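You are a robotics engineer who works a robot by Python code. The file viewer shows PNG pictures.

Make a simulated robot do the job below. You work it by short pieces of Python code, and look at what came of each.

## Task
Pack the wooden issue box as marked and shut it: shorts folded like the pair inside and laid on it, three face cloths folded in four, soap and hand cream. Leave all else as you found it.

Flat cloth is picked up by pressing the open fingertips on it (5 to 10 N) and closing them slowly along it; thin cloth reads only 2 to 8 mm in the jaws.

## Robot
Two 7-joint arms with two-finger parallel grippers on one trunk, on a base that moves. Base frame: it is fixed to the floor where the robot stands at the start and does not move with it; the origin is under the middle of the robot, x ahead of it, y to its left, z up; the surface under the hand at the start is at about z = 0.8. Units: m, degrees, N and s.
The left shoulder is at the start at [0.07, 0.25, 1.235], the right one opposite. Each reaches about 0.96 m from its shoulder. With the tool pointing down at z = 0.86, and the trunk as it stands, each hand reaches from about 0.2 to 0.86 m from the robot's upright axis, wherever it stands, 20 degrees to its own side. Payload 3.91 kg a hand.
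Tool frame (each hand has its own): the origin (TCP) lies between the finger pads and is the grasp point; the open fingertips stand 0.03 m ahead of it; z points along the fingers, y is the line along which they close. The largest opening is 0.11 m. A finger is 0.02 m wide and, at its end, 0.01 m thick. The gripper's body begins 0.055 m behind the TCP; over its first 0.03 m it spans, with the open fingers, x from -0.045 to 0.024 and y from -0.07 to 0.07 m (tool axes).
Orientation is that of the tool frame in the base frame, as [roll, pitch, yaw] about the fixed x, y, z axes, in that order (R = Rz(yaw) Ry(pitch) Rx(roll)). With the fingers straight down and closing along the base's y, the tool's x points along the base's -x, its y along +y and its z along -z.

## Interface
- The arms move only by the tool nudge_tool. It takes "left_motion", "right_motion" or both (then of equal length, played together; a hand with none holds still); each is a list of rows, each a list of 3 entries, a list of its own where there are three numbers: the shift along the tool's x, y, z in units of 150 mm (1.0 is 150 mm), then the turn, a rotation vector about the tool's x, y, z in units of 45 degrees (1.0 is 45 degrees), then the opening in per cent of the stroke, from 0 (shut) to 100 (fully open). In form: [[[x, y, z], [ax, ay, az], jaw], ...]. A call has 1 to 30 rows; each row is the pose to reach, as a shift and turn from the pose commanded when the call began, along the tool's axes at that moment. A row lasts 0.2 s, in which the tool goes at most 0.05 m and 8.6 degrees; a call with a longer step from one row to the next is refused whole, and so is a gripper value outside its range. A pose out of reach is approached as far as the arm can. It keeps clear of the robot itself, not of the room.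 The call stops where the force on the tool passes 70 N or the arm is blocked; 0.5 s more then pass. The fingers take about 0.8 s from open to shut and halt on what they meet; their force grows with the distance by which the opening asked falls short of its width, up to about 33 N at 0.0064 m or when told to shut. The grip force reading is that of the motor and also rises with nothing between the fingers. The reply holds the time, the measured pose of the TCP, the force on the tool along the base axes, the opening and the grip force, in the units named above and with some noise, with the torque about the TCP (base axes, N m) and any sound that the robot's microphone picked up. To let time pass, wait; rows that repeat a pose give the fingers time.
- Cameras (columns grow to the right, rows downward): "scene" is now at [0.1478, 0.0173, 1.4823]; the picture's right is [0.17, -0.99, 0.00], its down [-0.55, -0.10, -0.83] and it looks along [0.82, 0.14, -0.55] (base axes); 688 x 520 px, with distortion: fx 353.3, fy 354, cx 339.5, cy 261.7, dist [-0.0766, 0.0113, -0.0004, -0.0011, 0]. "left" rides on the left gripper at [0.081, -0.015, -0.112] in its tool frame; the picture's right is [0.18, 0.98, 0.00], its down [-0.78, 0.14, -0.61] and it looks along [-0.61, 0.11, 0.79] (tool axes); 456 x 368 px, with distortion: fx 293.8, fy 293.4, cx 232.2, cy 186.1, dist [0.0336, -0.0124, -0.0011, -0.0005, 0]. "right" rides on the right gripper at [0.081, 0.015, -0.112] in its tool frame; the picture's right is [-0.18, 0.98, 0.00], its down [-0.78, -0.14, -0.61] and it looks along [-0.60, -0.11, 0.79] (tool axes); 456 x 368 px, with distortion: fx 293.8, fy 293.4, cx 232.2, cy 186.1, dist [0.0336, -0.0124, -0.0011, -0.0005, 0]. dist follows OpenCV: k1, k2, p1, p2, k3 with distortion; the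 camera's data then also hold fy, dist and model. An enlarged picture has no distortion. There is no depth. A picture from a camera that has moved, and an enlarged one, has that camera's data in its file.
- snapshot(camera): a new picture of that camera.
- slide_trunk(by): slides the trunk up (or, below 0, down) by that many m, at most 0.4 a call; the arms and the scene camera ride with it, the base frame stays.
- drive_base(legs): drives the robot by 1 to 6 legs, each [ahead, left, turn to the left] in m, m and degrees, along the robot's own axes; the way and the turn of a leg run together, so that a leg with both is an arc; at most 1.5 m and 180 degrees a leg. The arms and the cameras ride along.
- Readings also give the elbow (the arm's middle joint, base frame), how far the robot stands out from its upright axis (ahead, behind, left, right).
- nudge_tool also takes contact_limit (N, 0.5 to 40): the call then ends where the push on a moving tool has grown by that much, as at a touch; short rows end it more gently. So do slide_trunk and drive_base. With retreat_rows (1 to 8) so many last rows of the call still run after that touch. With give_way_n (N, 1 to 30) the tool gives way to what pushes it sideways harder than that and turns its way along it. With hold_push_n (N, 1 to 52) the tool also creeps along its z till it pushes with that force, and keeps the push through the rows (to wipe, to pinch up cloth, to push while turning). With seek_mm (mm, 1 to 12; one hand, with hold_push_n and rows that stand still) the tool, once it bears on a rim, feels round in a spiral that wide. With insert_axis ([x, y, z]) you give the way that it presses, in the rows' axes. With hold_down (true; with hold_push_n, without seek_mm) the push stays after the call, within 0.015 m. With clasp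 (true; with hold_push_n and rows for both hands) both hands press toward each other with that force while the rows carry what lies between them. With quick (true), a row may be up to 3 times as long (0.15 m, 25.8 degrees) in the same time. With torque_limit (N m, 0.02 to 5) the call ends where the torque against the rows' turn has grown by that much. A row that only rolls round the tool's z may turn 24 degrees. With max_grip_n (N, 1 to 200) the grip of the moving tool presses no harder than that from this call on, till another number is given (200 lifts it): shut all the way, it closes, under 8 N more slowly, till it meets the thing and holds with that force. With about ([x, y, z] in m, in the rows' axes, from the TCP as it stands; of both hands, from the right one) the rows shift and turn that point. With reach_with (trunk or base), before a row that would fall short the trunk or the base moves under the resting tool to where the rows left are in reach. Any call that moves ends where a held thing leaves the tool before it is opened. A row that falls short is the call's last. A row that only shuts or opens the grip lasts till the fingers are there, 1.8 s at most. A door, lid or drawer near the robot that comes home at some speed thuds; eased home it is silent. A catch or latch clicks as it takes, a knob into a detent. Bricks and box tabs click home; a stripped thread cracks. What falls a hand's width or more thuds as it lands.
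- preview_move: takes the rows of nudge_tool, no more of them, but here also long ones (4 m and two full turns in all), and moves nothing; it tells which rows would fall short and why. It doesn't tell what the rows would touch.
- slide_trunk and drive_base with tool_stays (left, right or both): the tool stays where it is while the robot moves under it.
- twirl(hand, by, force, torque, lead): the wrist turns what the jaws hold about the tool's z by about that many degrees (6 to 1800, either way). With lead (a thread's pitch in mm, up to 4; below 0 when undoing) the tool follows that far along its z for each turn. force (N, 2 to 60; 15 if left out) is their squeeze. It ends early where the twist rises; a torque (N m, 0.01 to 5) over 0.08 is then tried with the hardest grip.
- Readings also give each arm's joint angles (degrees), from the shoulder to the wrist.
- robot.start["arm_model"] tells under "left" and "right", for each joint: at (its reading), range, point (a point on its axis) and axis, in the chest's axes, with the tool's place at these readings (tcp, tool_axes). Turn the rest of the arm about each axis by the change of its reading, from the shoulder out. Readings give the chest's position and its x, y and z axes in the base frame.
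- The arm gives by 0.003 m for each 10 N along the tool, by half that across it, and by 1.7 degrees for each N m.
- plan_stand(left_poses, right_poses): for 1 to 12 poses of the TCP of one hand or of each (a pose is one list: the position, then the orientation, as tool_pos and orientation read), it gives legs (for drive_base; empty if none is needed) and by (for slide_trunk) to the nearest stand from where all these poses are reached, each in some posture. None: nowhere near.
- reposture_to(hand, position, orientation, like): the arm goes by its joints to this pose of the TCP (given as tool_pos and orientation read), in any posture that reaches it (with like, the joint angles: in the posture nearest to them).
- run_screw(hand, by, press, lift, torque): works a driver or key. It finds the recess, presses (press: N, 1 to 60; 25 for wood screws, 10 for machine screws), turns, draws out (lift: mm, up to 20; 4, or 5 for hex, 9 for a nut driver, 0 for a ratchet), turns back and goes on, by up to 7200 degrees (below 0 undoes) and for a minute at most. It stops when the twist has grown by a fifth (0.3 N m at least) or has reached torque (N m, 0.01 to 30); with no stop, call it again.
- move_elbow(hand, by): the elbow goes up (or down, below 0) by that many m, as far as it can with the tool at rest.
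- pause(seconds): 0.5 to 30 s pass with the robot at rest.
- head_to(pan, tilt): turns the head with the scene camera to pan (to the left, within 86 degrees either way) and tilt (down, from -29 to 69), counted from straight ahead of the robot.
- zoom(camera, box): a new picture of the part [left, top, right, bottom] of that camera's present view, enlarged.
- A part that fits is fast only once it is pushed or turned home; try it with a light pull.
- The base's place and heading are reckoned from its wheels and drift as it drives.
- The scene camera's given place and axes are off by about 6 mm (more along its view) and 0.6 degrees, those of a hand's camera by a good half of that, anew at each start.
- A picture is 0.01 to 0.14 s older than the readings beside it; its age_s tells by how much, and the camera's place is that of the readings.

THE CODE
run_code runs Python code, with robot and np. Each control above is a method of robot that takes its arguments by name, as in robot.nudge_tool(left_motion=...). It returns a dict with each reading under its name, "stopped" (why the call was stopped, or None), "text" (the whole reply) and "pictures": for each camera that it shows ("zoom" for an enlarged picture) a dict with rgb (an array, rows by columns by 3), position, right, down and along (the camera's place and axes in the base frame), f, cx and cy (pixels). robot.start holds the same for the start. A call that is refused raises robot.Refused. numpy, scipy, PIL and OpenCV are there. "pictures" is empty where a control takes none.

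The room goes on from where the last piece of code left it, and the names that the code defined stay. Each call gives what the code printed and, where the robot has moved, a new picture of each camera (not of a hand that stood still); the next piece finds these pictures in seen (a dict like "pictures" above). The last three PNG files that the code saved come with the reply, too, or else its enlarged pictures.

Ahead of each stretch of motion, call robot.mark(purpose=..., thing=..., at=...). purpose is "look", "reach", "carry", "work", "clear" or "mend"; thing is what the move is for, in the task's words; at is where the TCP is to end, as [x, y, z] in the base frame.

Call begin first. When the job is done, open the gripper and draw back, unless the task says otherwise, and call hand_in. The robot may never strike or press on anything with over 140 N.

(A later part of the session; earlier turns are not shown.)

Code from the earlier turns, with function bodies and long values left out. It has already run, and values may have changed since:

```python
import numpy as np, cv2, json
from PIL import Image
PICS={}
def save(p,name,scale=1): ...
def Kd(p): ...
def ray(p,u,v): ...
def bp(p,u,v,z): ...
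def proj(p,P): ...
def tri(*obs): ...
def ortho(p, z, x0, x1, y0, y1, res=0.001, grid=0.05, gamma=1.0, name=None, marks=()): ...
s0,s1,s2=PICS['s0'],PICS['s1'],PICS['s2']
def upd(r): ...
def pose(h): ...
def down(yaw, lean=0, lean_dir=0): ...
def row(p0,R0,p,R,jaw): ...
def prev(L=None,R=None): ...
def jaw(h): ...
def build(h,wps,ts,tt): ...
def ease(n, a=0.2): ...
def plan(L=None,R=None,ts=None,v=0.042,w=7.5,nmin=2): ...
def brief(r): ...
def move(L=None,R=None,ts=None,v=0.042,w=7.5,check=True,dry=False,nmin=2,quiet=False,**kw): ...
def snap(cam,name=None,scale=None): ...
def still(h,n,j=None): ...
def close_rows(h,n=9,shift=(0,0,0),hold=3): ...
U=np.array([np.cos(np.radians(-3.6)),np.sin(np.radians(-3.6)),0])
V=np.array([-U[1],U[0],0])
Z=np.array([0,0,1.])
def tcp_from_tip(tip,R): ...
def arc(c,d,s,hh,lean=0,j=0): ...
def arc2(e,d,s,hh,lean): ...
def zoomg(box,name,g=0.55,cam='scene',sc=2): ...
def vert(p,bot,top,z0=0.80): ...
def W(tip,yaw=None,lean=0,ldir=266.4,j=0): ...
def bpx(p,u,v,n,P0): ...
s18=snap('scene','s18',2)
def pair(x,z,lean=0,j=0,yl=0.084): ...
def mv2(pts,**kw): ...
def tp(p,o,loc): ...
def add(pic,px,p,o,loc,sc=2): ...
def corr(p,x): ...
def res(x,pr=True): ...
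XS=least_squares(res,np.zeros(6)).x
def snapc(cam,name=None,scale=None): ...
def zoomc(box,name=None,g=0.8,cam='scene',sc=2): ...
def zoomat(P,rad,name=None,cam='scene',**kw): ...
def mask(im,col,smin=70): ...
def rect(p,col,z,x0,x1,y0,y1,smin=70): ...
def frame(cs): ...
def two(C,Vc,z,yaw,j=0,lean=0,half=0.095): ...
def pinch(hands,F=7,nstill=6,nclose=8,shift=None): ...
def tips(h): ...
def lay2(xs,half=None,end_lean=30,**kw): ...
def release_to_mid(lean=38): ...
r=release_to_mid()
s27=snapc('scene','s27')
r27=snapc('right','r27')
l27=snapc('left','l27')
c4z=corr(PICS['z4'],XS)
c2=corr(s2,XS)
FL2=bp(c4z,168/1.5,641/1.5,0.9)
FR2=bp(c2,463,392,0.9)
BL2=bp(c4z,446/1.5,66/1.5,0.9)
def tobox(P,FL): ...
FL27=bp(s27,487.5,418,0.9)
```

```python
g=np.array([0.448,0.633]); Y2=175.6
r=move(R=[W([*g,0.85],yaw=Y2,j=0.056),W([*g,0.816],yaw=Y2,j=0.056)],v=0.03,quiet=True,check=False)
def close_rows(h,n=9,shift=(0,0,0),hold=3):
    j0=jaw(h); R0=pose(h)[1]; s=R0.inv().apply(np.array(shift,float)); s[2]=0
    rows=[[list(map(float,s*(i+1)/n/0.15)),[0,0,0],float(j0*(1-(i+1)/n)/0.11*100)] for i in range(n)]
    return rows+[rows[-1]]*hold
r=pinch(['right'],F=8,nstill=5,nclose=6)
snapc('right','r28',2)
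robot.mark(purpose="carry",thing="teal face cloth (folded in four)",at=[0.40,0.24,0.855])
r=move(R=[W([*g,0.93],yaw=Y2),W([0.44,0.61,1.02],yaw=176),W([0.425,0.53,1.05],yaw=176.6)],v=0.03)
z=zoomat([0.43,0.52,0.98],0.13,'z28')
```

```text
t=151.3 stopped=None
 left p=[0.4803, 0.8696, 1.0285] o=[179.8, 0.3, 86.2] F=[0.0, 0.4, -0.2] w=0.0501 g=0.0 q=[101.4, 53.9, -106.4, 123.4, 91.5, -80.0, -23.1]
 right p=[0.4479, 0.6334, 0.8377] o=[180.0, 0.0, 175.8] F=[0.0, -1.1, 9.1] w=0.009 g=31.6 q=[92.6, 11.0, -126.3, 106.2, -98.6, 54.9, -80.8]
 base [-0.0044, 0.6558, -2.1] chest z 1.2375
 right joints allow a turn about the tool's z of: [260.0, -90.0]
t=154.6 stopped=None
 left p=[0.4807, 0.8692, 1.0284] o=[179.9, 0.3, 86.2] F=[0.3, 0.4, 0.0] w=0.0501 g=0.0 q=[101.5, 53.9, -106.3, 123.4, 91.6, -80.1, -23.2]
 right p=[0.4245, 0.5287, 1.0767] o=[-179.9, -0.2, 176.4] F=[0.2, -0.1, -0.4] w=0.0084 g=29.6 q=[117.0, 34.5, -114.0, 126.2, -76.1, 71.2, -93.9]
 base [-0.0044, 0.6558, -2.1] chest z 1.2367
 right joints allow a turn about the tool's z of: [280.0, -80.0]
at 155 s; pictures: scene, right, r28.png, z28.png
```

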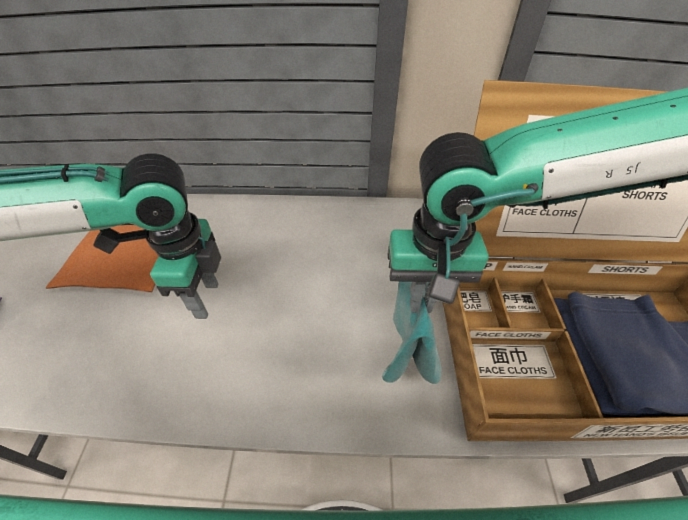

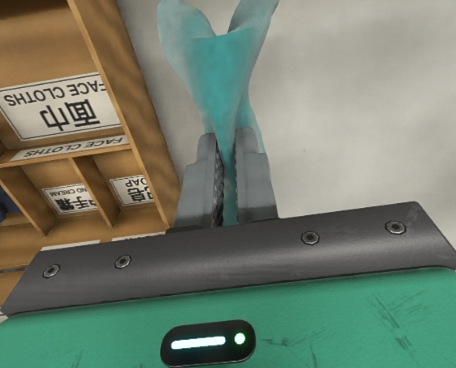

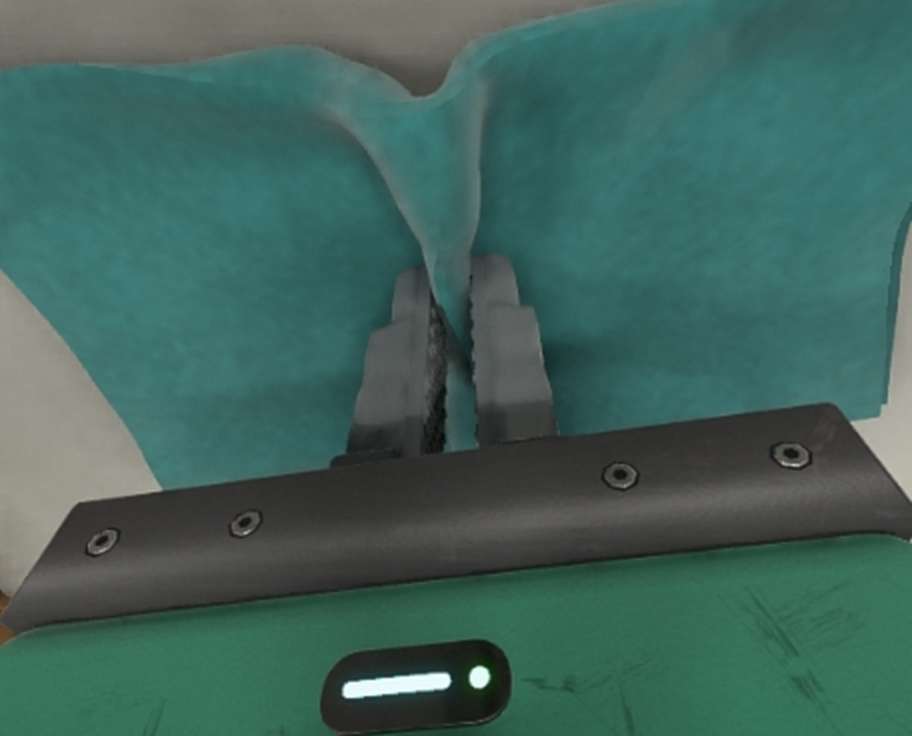

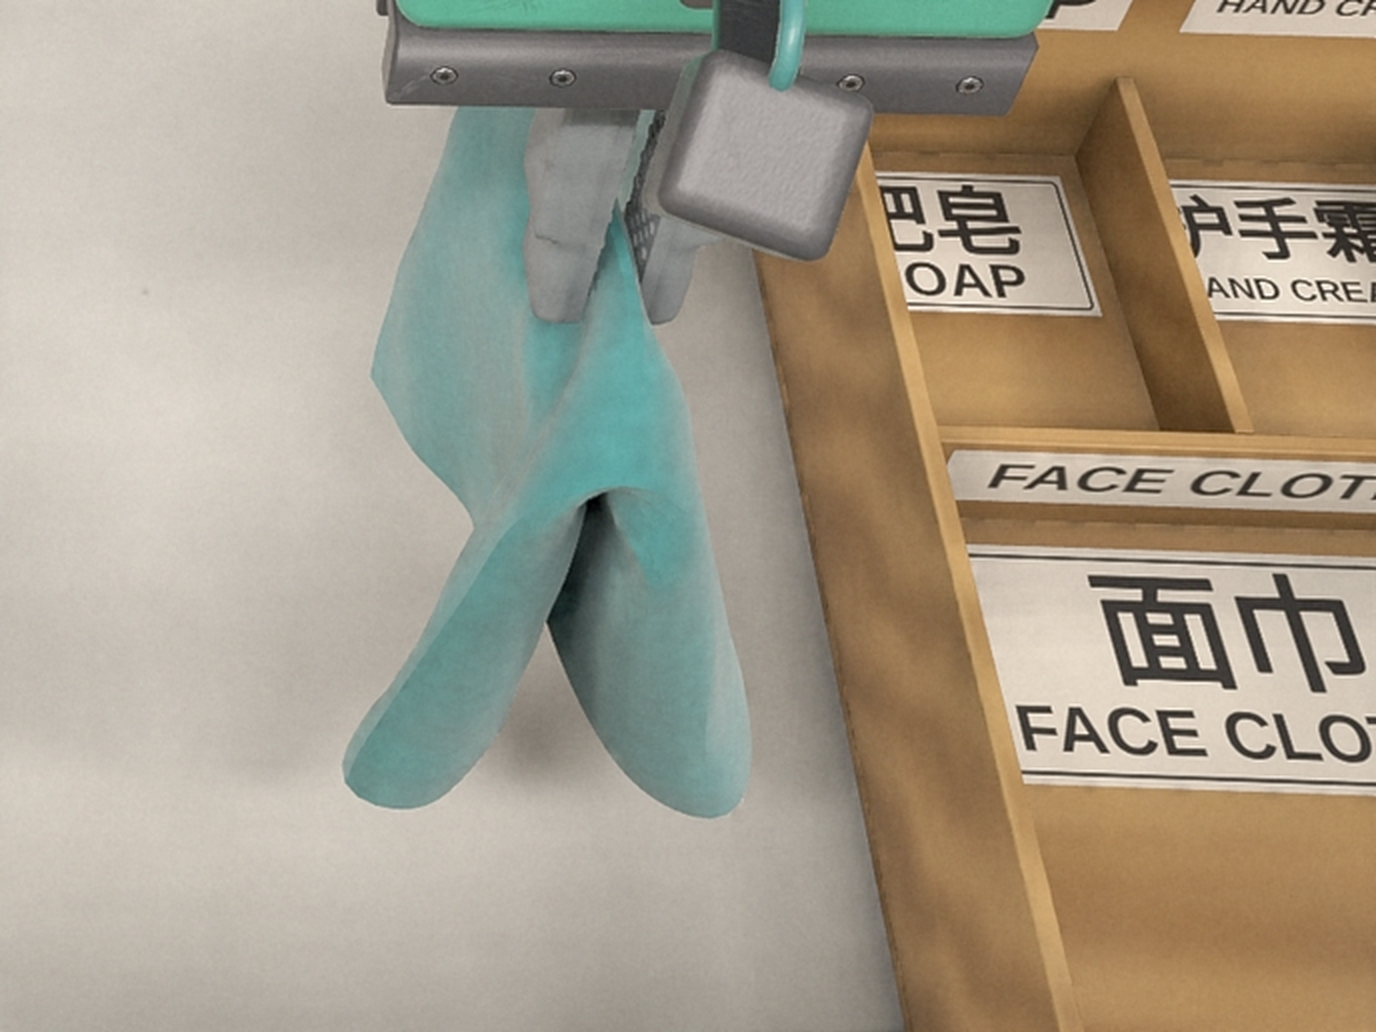

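```python
def boxpt(FL,a,b,z): P=FL+U*a-V*b; P=P.copy(); P[2]=z; return P
FLr=np.array([0.306,0.411,0.9])   # as the right arm reckons it
def layin(FL,pts,a=0.105,**kw):
    return move(R=[W(boxpt(FL,a,b,z),176.6,l,266.6,j) for b,z,l,j in pts],**kw)
r=layin(FLr,[(-0.06,0.995,0,0),(0.0,0.968,4,0),(0.06,0.93,10,0),(0.11,0.885,17,0)],v=0.022)
z=zoomat([0.40,0.31,0.84],0.14,'z29'); snapc('right','r29',2)
```

```text
t=161.1 stopped=None
 left p=[0.4808, 0.8683, 1.0287] o=[179.8, 0.2, 86.2] F=[0.3, 0.2, -0.3] w=0.0501 g=0.1 q=[101.4, 53.8, -106.4, 123.3, 91.5, -80.1, -23.2]
 right p=[0.4053, 0.2873, 0.9134] o=[162.9, 0.1, 176.9] F=[0.2, -0.4, -0.2] w=0.0081 g=29.4 q=[98.1, 78.9, -123.2, 122.2, -88.7, 56.1, -140.5]
 base [-0.0044, 0.6558, -2.1] chest z 1.2368
 right joints allow a turn about the tool's z of: [310.0, -30.0]
at 161 s; pictures: scene, right, z29.png, r29.png
```

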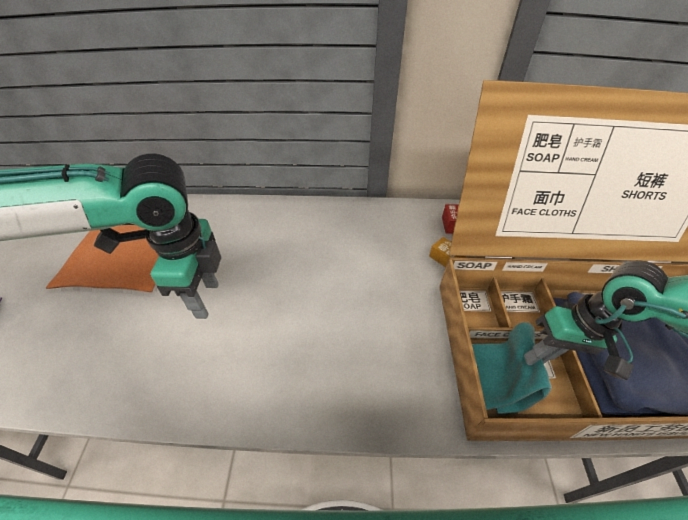

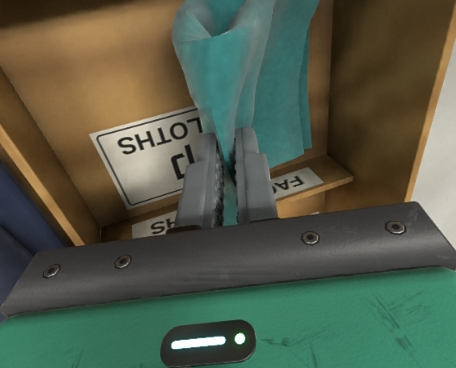

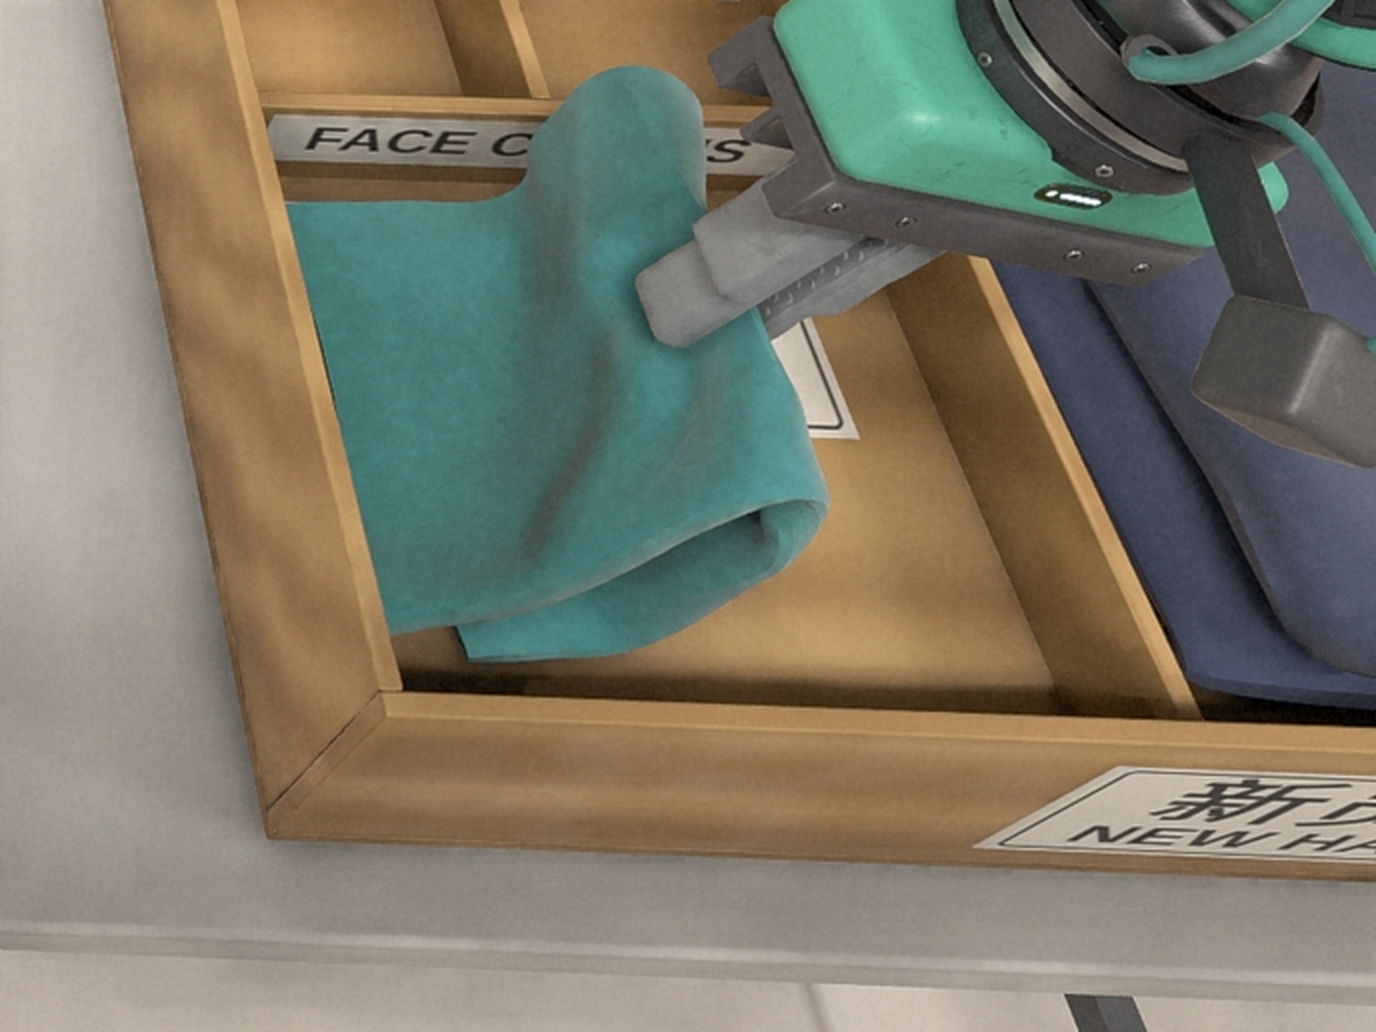

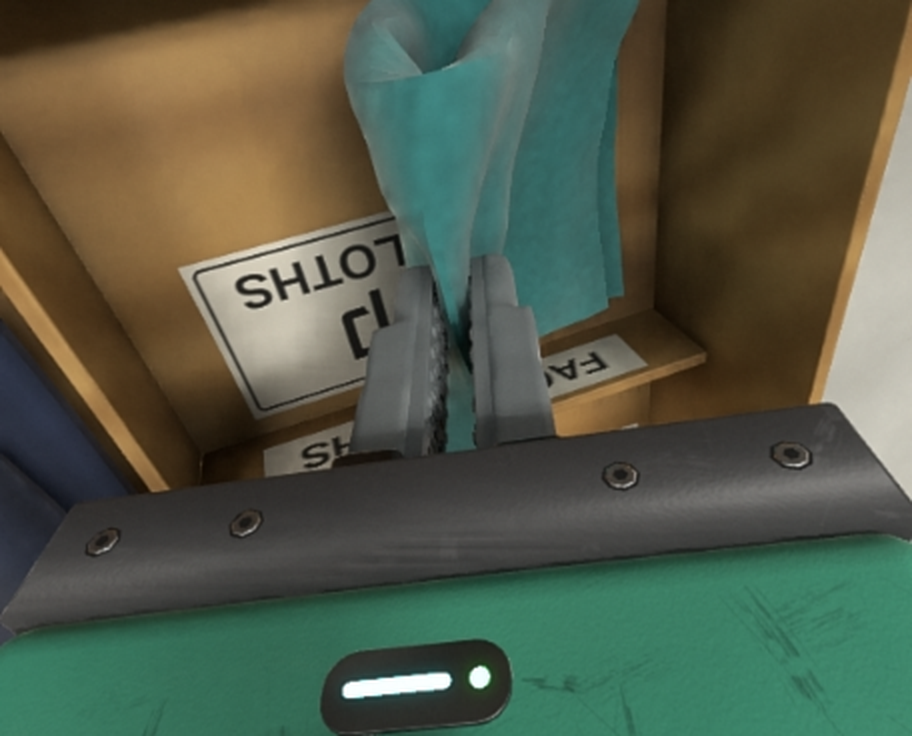

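```python
r=layin(FLr,[(0.145,0.855,22,0),(0.168,0.832,26,0)],a=0.10,v=0.015,check=False,quiet=True)
robot.mark(purpose="clear",thing="teal face cloth",at=[0.42,0.40,1.03])
r=move(R=[W(boxpt(FLr,0.10,0.170,0.834),176.6,26,266.6,0.028),W(boxpt(FLr,0.10,0.186,0.87),176.6,24,266.6,0.034),W(boxpt(FLr,0.11,0.16,0.95),165,12,266.6,0.045),W(boxpt(FLr,0.16,-0.03,1.01),125,0,266.6,0.05)],ts=[3,5.5,9,16],nmin=16)
z=zoomat([0.40,0.31,0.84],0.14,'z30')
```

```text
t=167.7 stopped=None
 left p=[0.4805, 0.869, 1.0285] o=[179.8, 0.2, 86.2] F=[0.1, 0.2, -0.3] w=0.0501 g=0.2 q=[101.4, 53.9, -106.4, 123.4, 91.5, -80.1, -23.2]
 right p=[0.4679, 0.4299, 1.0397] o=[179.9, -0.4, 125.2] F=[-0.1, -0.4, -0.3] w=0.0512 g=0.0 q=[104.4, 50.5, -107.9, 122.4, -85.8, 79.1, -57.4]
 base [-0.0044, 0.6558, -2.1] chest z 1.2368
 right joints allow a turn about the tool's z of: [230.0, -110.0]
at 168 s; pictures: scene, right, z30.png
```

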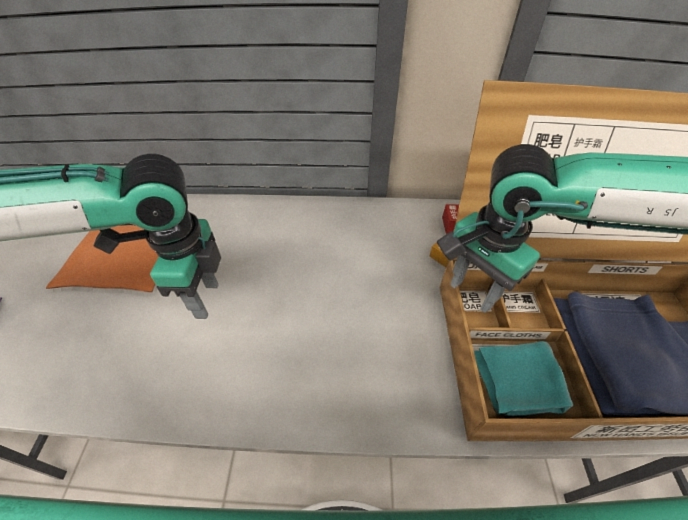

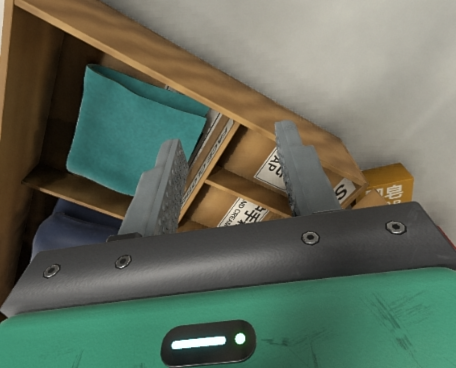

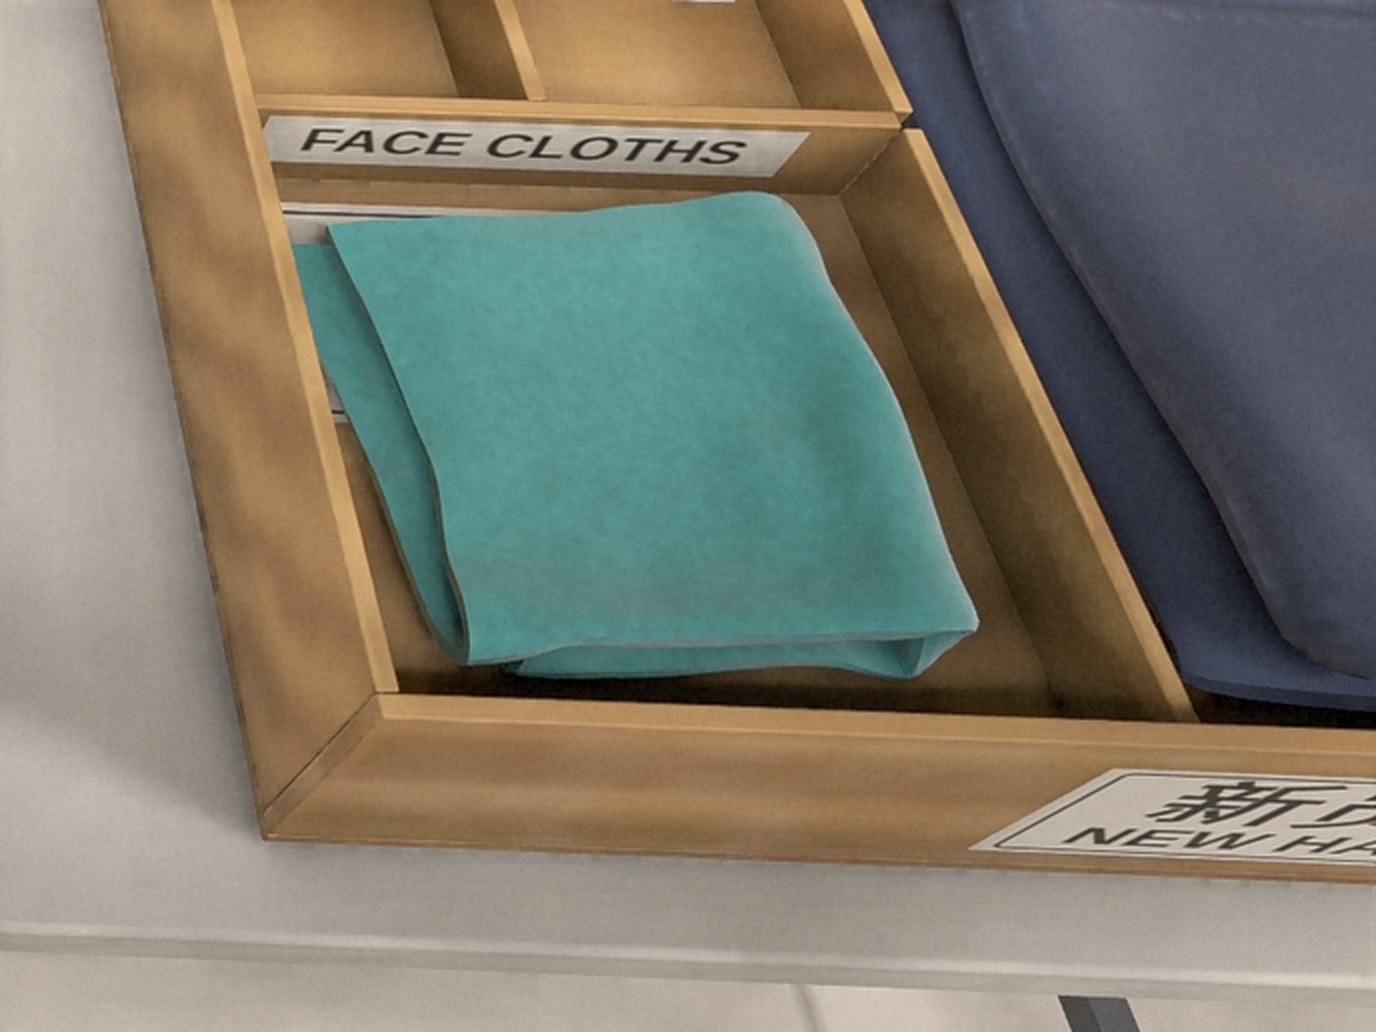

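```python
r30=snapc('right','r30'); z30=PICS['z30']
print('thick corner',tri((z30,489,314),(r30,67,166)),'free corner',tri((z30,234,332),(r30,86,66)))
robot.mark(purpose="reach",thing="orange face cloth",at=[0.81,1.34,0.835])
r=upd(robot.drive_base(legs=[[0.052,0.575,-0.8]])); brief(r)
s31=snapc('scene','s31')
c,cs,A=rect(s31,'orange',0.804,0.6,1.02,1.0,1.5,smin=110); print(c,cs,A)
ortho(s31,0.804,0.25,1.05,0.9,1.8,res=0.001,grid=0.05,name='o31')
```

```text
thick corner (array([0.3373, 0.2341, 0.8487]), [0.002857416772854659, 0.002857416772854686]) free corner (array([0.3366, 0.3638, 0.8348]), [0.0012816009714256599, 0.0012816009714257625])
t=171.4 stopped=None
 left p=[0.5639, 1.4468, 1.0284] o=[179.8, 0.3, 85.7] F=[0.3, 0.2, 0.0] w=0.0501 g=0.0 q=[101.4, 53.9, -106.4, 123.4, 91.5, -80.1, -23.2]
 right p=[0.5469, 1.008, 1.0406] o=[179.9, -0.4, 124.7] F=[0.3, -0.6, 0.2] w=0.0512 g=0.2 q=[104.4, 50.5, -107.9, 122.4, -85.7, 79.2, -57.4]
 base [0.0805, 1.238, -2.8] chest z 1.2369
[0.8156 1.2372] [[0.9605 1.3705]
 [0.9465 1.0935]
 [0.6625 1.1095]
 [0.6765 1.3885]] 0.079763
at 171 s; pictures: scene, right, left, o31.png
```

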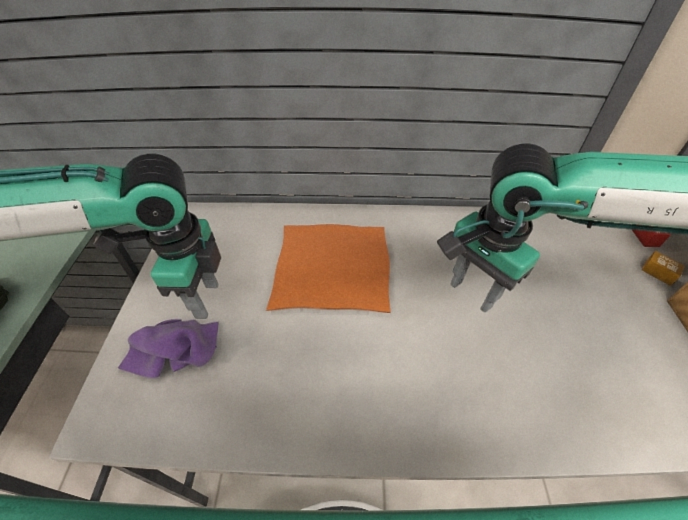

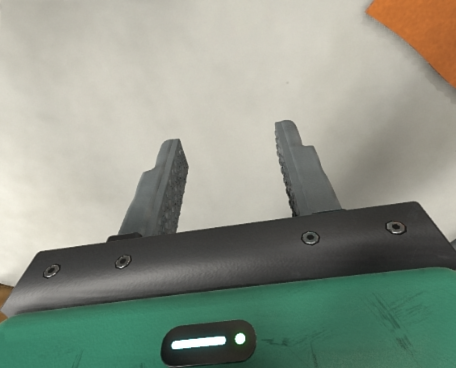

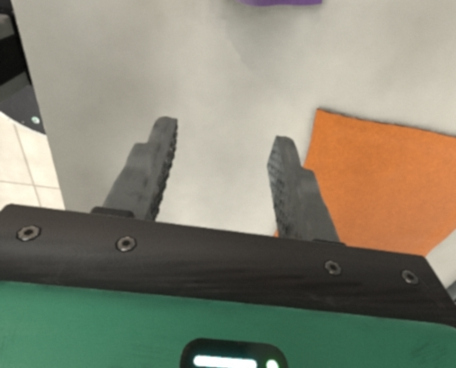

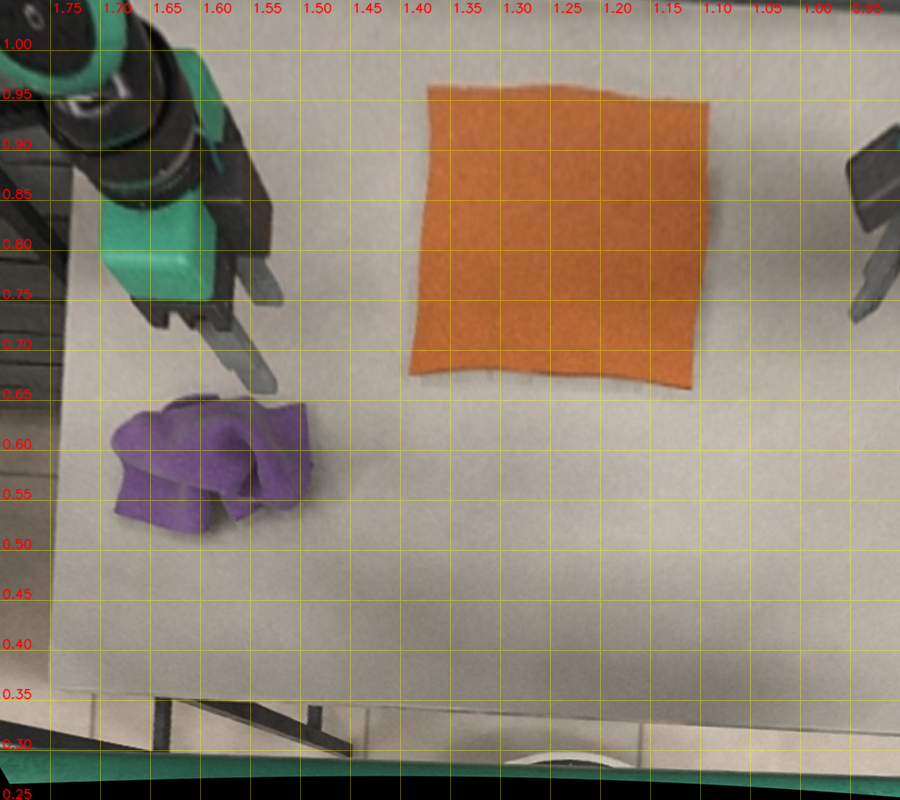

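```python
zp=zoomat([0.58,1.59,0.82],0.12,'zp31',g=0.7)
a,Uc,Vc=frame(cs); C=np.array([c[0],c[1],0]); Y1=90+a; print(a)
P=[two(C-Uc*0.05,Vc,0.93,Y1+3,0.05,half=0.115),two(C,Vc,0.88,Y1,0.05,half=0.098)]
r=move(L=[x for x,y in P],R=[y for x,y in P])
l32=snapc('left','l32');r32=snapc('right','r32')
def midline(p,col,C,Uc,Vc,v,z=0.804,smin=100):
    us=np.arange(-0.2,0.2,0.0005); P=np.array([C+Uc*u+Vc*v+Z*z for u in us]); uv=proj(p,P)
    m=mask(p['rgb'],col,smin); H,Wd=m.shape; ins=(uv[:,0]>=0)&(uv[:,0]<Wd-1)&(uv[:,1]>=0)&(uv[:,1]<H-1)
    on=np.zeros(len(us),bool); on[ins]=m[np.round(uv[ins,1]).astype(int),np.round(uv[ins,0]).astype(int)]>0
    return us[on].min(),us[on].max(),(us[on].min()+us[on].max())/2,us[ins].min(),us[ins].max()
print(np.array(midline(l32,'orange',C,Uc,Vc,0.098)),np.array(midline(r32,'orange',C,Uc,Vc,-0.098)))
Image.fromarray(np.hstack([ortho(q,0.804,0.6,1.02,1.02,1.47,res=0.001,grid=0.05,marks=[C+Vc*.098,C-Vc*.098]) for q in (l32,r32,s31)])).save('o32.png')
```

```text
-3.154276433202912
t=174.7 stopped=None
 left p=[0.8215, 1.3358, 0.9104] o=[-180.0, 0.0, 87.0] F=[0.0, 0.2, -0.3] w=0.0501 g=0.0 q=[85.6, 18.1, -104.3, 60.4, 93.9, -74.0, -47.9]
 right p=[0.8107, 1.1384, 0.9102] o=[179.8, 0.2, 87.1] F=[0.1, -0.4, 0.3] w=0.0512 g=0.0 q=[86.5, 10.5, -107.2, 56.3, -83.3, 73.1, -44.5]
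 base [0.0805, 1.238, -2.8] chest z 1.2378
 left joints allow a turn about the tool's z of: [120.0, -220.0] | right joints allow a turn about the tool's z of: [220.0, -120.0]
[-0.143   0.138  -0.0025 -0.1555  0.1915] [-0.1415  0.1365 -0.0025 -0.1875  0.1575]
at 175 s; pictures: scene, right, left, zp31.png, o32.png
```

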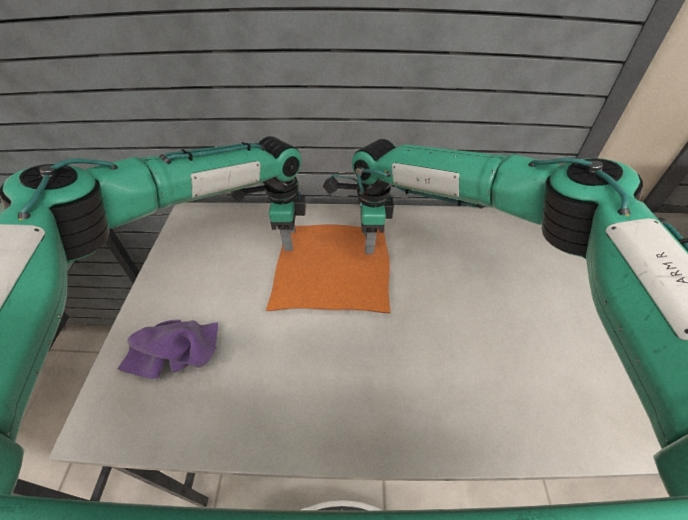

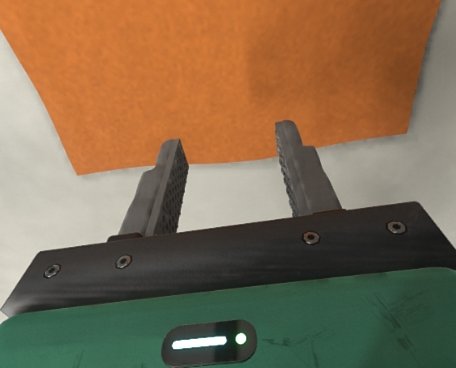

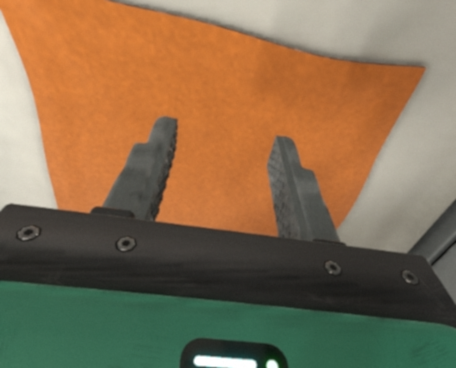

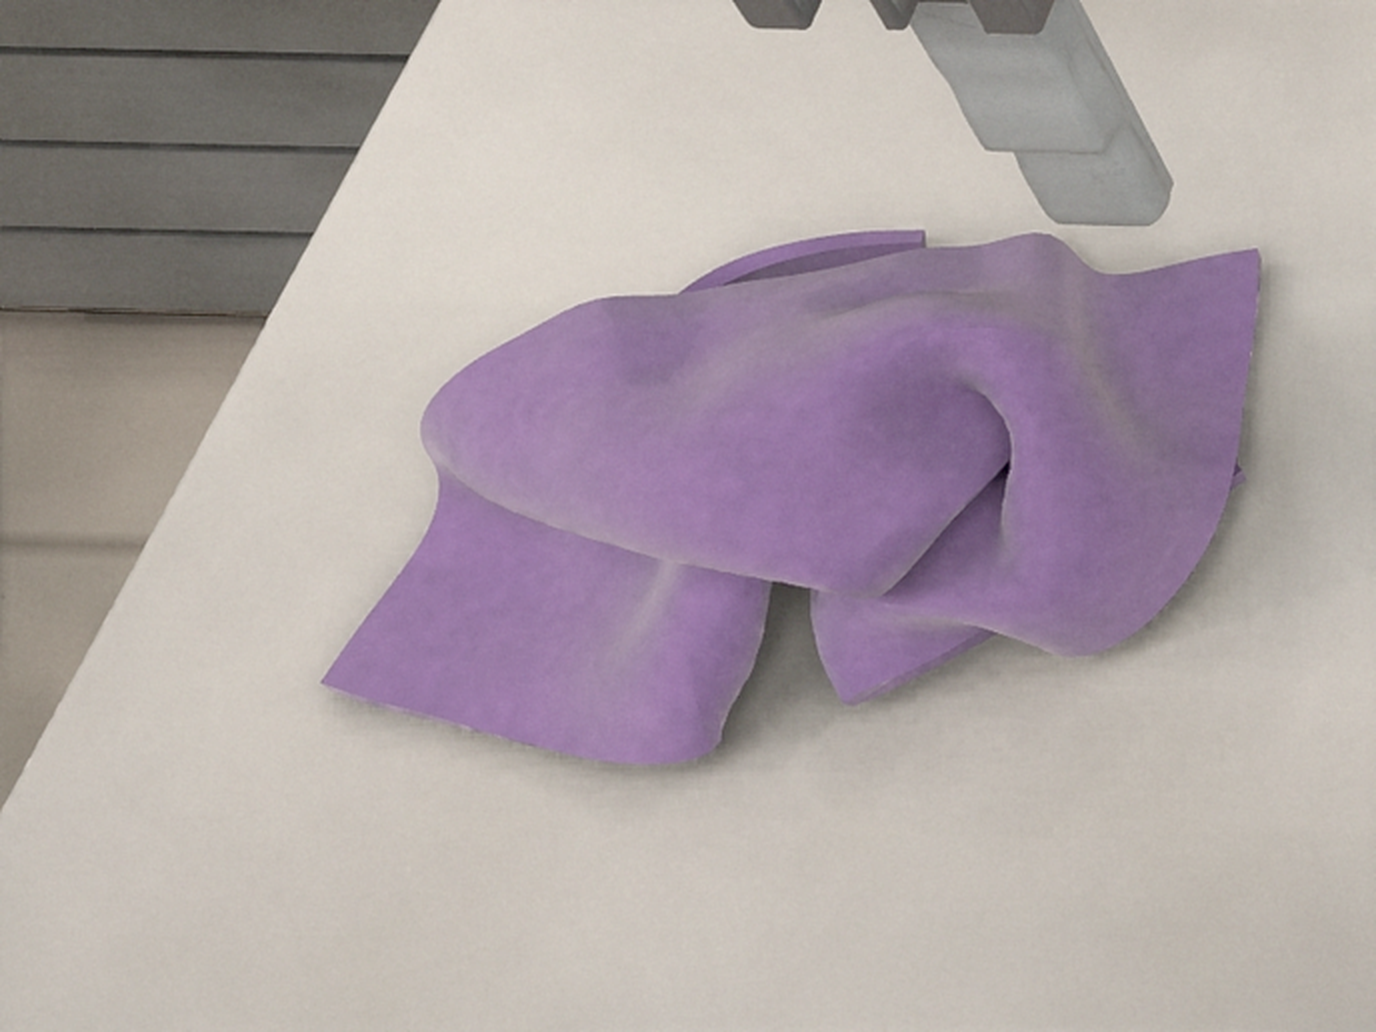

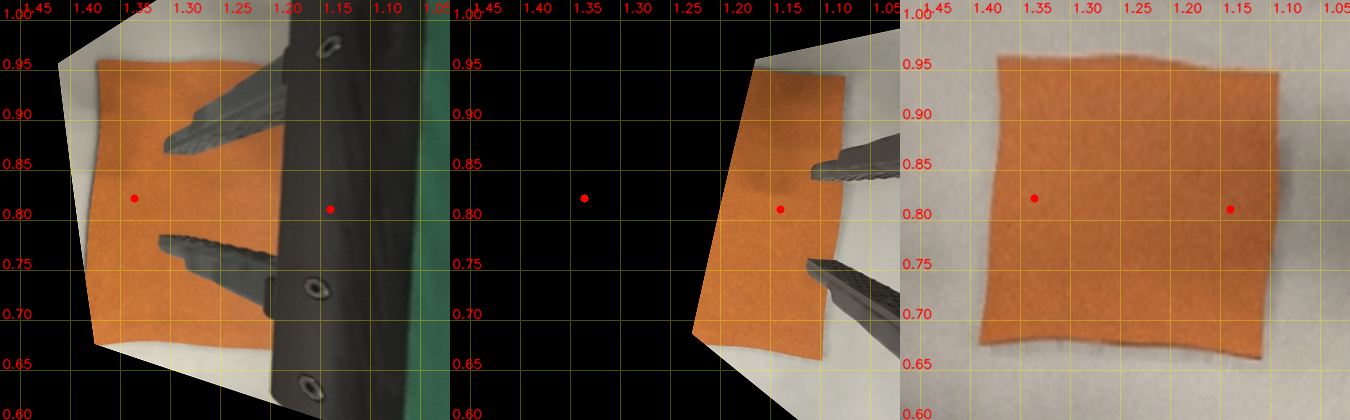

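```python
gL=(C-Uc*0.003+Vc*0.093)[:2]; gR=(C-Uc*0.003-Vc*0.105)[:2]
r=move(L=[W([*gL,0.812],yaw=Y1,j=0.05)],R=[W([*gR,0.812],yaw=Y1,j=0.05)],v=0.025,quiet=True,check=False)
r=pinch(['left','right'],nstill=5,nclose=6)
robot.mark(purpose="work",thing="orange face cloth (fold in half)",at=[0.55,0.77,0.85])
Cm=np.array([*(gL+gR)/2,0])
P=[two(Cm,Vc,0.90,Y1,half=0.098),two(Cm-Uc*0.04,Vc,0.965,Y1,half=0.0975),two(Cm-Uc*0.28,Vc,0.975,Y1,half=0.0975)]
r=move(L=[x for x,y in P],R=[y for x,y in P],v=0.035)
```

```text
t=184.9 stopped=None
 left p=[0.8181, 1.3297, 0.8341] o=[179.8, -0.3, 86.9] F=[1.3, -0.8, 5.8] w=0.0067 g=7.3 q=[79.2, 14.8, -105.5, 54.2, 91.5, -68.9, -49.7]
 right p=[0.8064, 1.134, 0.8383] o=[-180.0, -0.2, 86.6] F=[0.3, 0.1, 7.3] w=0.0073 g=4.1 q=[80.3, 8.7, -108.2, 50.8, -85.1, 68.5, -46.6]
 base [0.0805, 1.238, -2.8] chest z 1.2368
 left joints allow a turn about the tool's z of: [120.0, -220.0] | right joints allow a turn about the tool's z of: [220.0, -120.0]
t=188.3 stopped=None
 left p=[0.5372, 1.3458, 1.0032] o=[-180.0, 0.4, 86.4] F=[-0.1, -0.7, -0.7] w=0.0059 g=4.2 q=[96.8, 39.1, -104.8, 123.6, 88.4, -77.9, -6.8]
 right p=[0.5276, 1.1489, 1.0019] o=[-179.8, 0.1, 86.9] F=[0.0, 0.7, 0.1] w=0.0042 g=32.7 q=[99.6, 28.9, -107.6, 119.7, -89.0, 74.7, -0.2]
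 base [0.0806, 1.238, -2.8] chest z 1.2372
 left joints allow a turn about the tool's z of: [160.0, -180.0] | right joints allow a turn about the tool's z of: [170.0, -170.0]
at 188 s; pictures: scene, right, left
```

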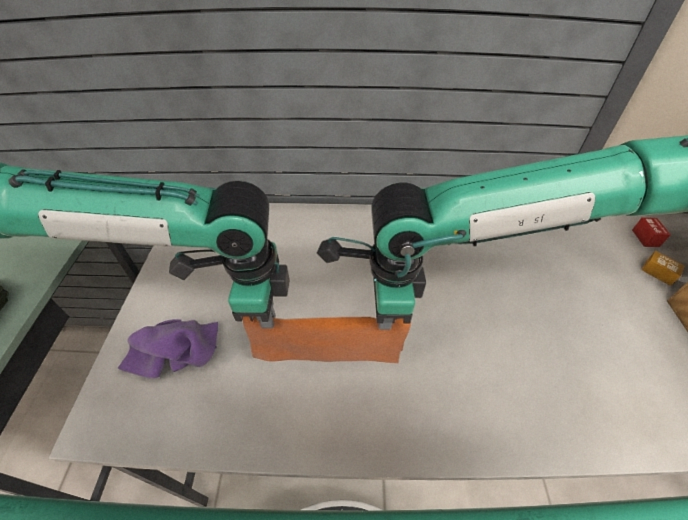

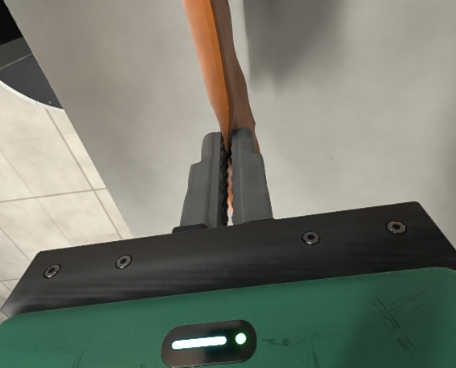

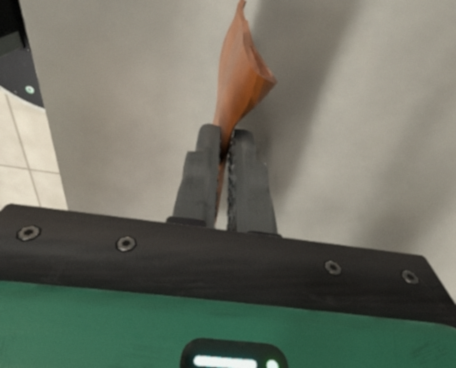

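```python
r=upd(robot.drive_base(legs=[[-0.05,-0.57,0]])); brief(r)
r=lay2([(-0.03,0.955,0),(-0.036,0.928,0),(-0.006,0.90,-8),(0.039,0.86,-20),(0.079,0.828,-33),(0.095,0.818,-38)],v=0.02)
z=zoomat([0.5,0.67,0.81],0.2,'z33')
```

```text
t=193.2 stopped=None
 left p=[0.4576, 0.7681, 1.0028] o=[-179.9, 0.4, 86.5] F=[0.2, -0.9, -0.4] w=0.0059 g=4.7 q=[96.7, 39.1, -104.8, 123.5, 88.5, -78.0, -6.9]
 right p=[0.4474, 0.571, 1.0022] o=[-179.8, 0.1, 87.0] F=[0.3, 1.1, -0.3] w=0.0042 g=32.9 q=[99.6, 28.9, -107.6, 119.7, -88.9, 74.7, -0.3]
 base [-0.0025, 0.659, -2.6] chest z 1.2372
t=197.4 stopped=None
 left p=[0.5715, 0.7598, 0.8419] o=[-142.2, -0.2, 86.6] F=[-0.1, -0.1, -0.4] w=0.0059 g=3.6 q=[76.4, 19.6, -105.3, 65.8, 112.8, -93.7, -46.6]
 right p=[0.5598, 0.5629, 0.8413] o=[-141.9, -0.1, 86.3] F=[-0.1, -0.2, 0.1] w=0.0042 g=33.2 q=[77.0, 13.8, -107.2, 62.9, -63.3, 91.3, -43.4]
 base [-0.0024, 0.6589, -2.6] chest z 1.2373
 left joints allow a turn about the tool's z of: [120.0, -230.0] | right joints allow a turn about the tool's z of: [230.0, -130.0]
at 197 s; pictures: scene, right, left, z33.png
```

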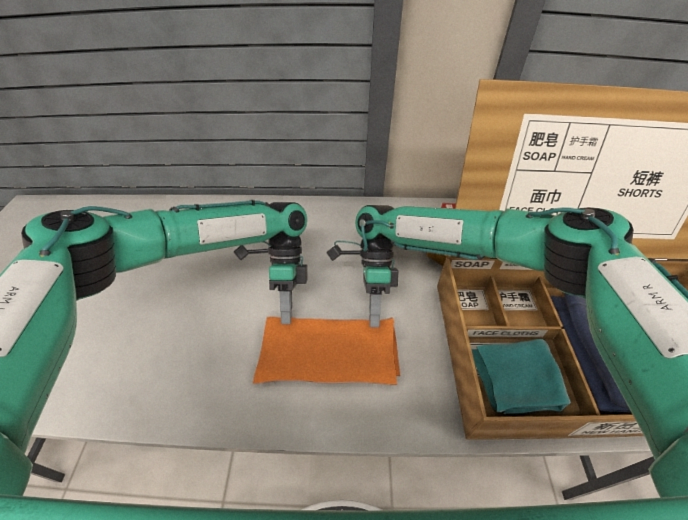

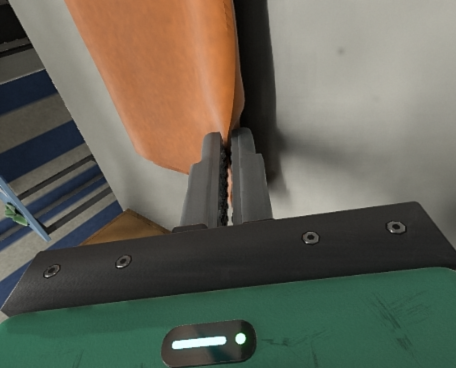

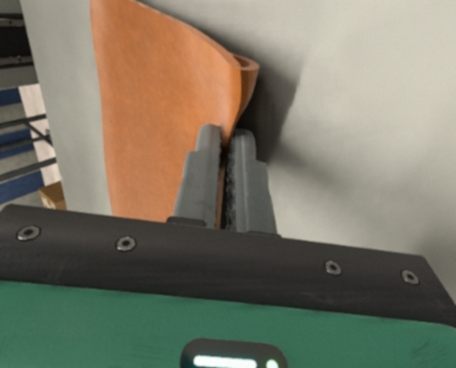

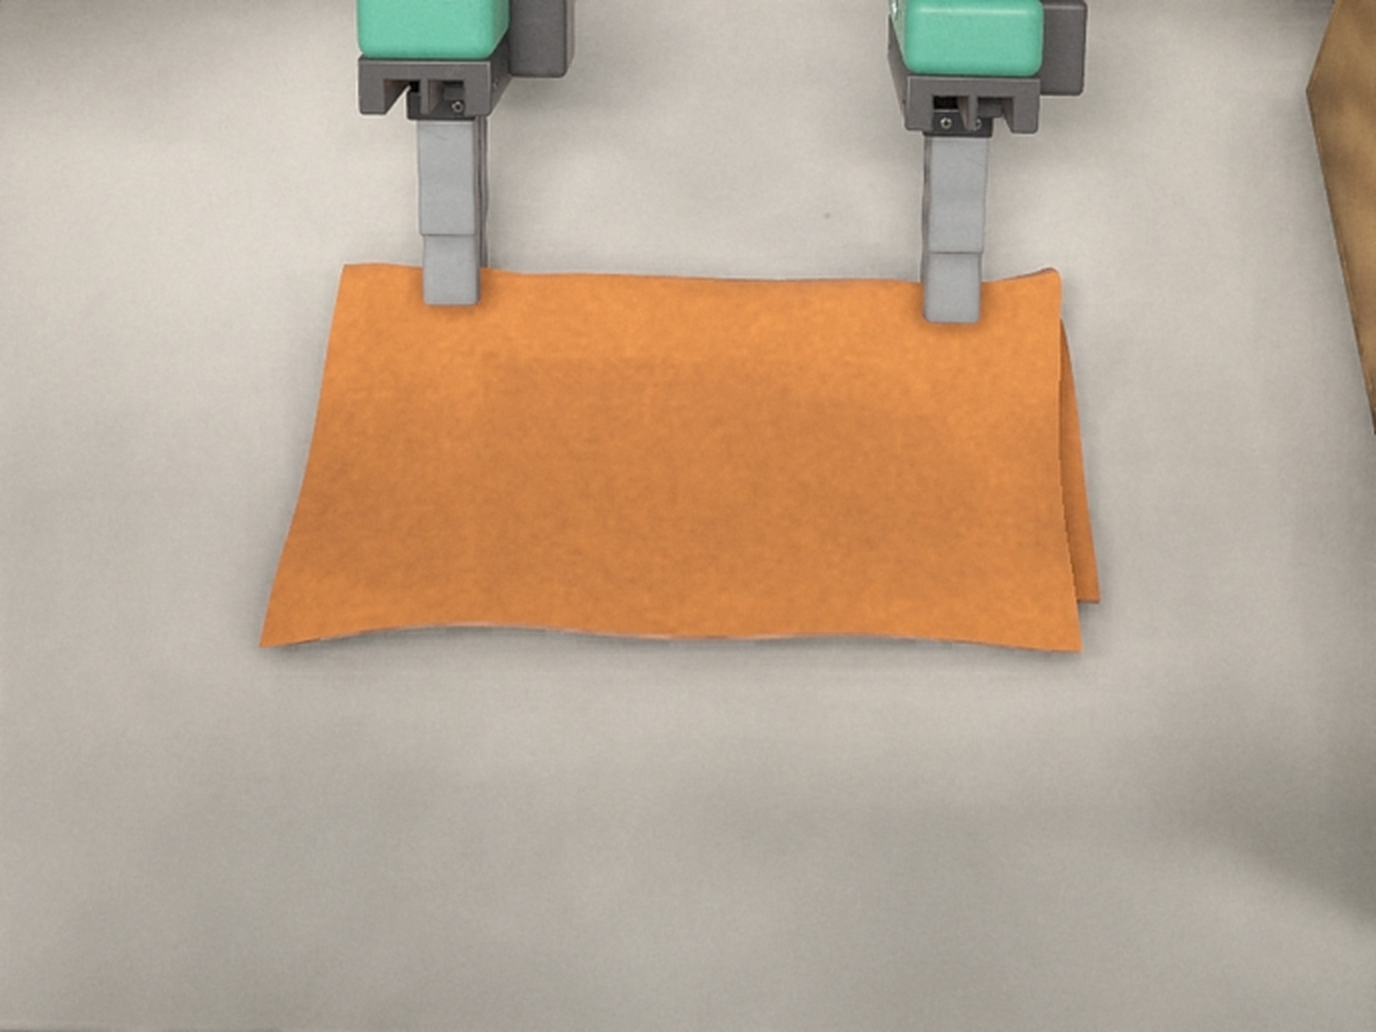

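```python
def release_to_mid(lean=38):
    sg=np.sign(lean); a,b=tips('left'),tips('right'); ax=-U*np.sin(np.radians(lean))+Z*np.cos(np.radians(lean))
    mid=(a+b)/2+U*0.05*sg; mid[2]=0
    Lw=[W(a+Z*0.006-U*0.004*sg,86.4,lean,176.4,0.026),W(a+Z*0.012+ax*0.035,86.4,lean-4*sg,176.4,0.035),W(a+Z*0.10+V*0.05+U*0.01*sg,86.4,15*sg,176.4,0.05),W(a+Z*0.18+V*0.13+U*0.07*sg,86.4,0,176.4,0.05)]
    Rw=[W(b+Z*0.006-U*0.004*sg,86.4,lean,176.4,0.026),W(b+Z*0.012+ax*0.035,86.4,lean-4*sg,176.4,0.035),W(b+Z*0.09+U*0.02*sg+V*0.02,125,15*sg,176.4,0.05),W(mid+Z*0.915-U*0.01,176.4,0,176.4,0.055)]
    return move(L=Lw,R=Rw,ts=[3,5.5,11.5,19],nmin=18)
robot.mark(purpose="reach",thing="orange face cloth (middle of the doubled strip)",at=[0.49,0.66,0.838])
r=release_to_mid(-38)
s34=snapc('scene','s34'); r34=snapc('right','r34'); l34=snapc('left','l34')
Image.fromarray(np.hstack([ortho(q,0.81,0.34,0.66,0.46,0.88,res=0.001,grid=0.05) for q in (l34,r34,s34)])).save('o34.png')
z=zoomat([0.40,0.31,0.84],0.14,'z34')
```

```text
t=202.6 stopped=None
 left p=[0.4924, 0.8961, 1.0276] o=[-179.6, 0.0, 86.1] F=[-0.3, 0.1, 0.1] w=0.051 g=0.2 q=[99.1, 57.3, -105.0, 121.8, 90.5, -81.4, -27.5]
 right p=[0.4865, 0.666, 0.9452] o=[-179.9, 0.2, 176.4] F=[0.1, -0.5, -0.1] w=0.0535 g=0.1 q=[89.1, 14.3, -105.3, 103.6, -95.0, 75.2, -89.0]
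 base [-0.0024, 0.6589, -2.6] chest z 1.2446
 left joints allow a turn about the tool's z of: [140.0, -200.0] | right joints allow a turn about the tool's z of: [260.0, -80.0]
at 203 s; pictures: scene, right, left, o34.png, z34.png
```

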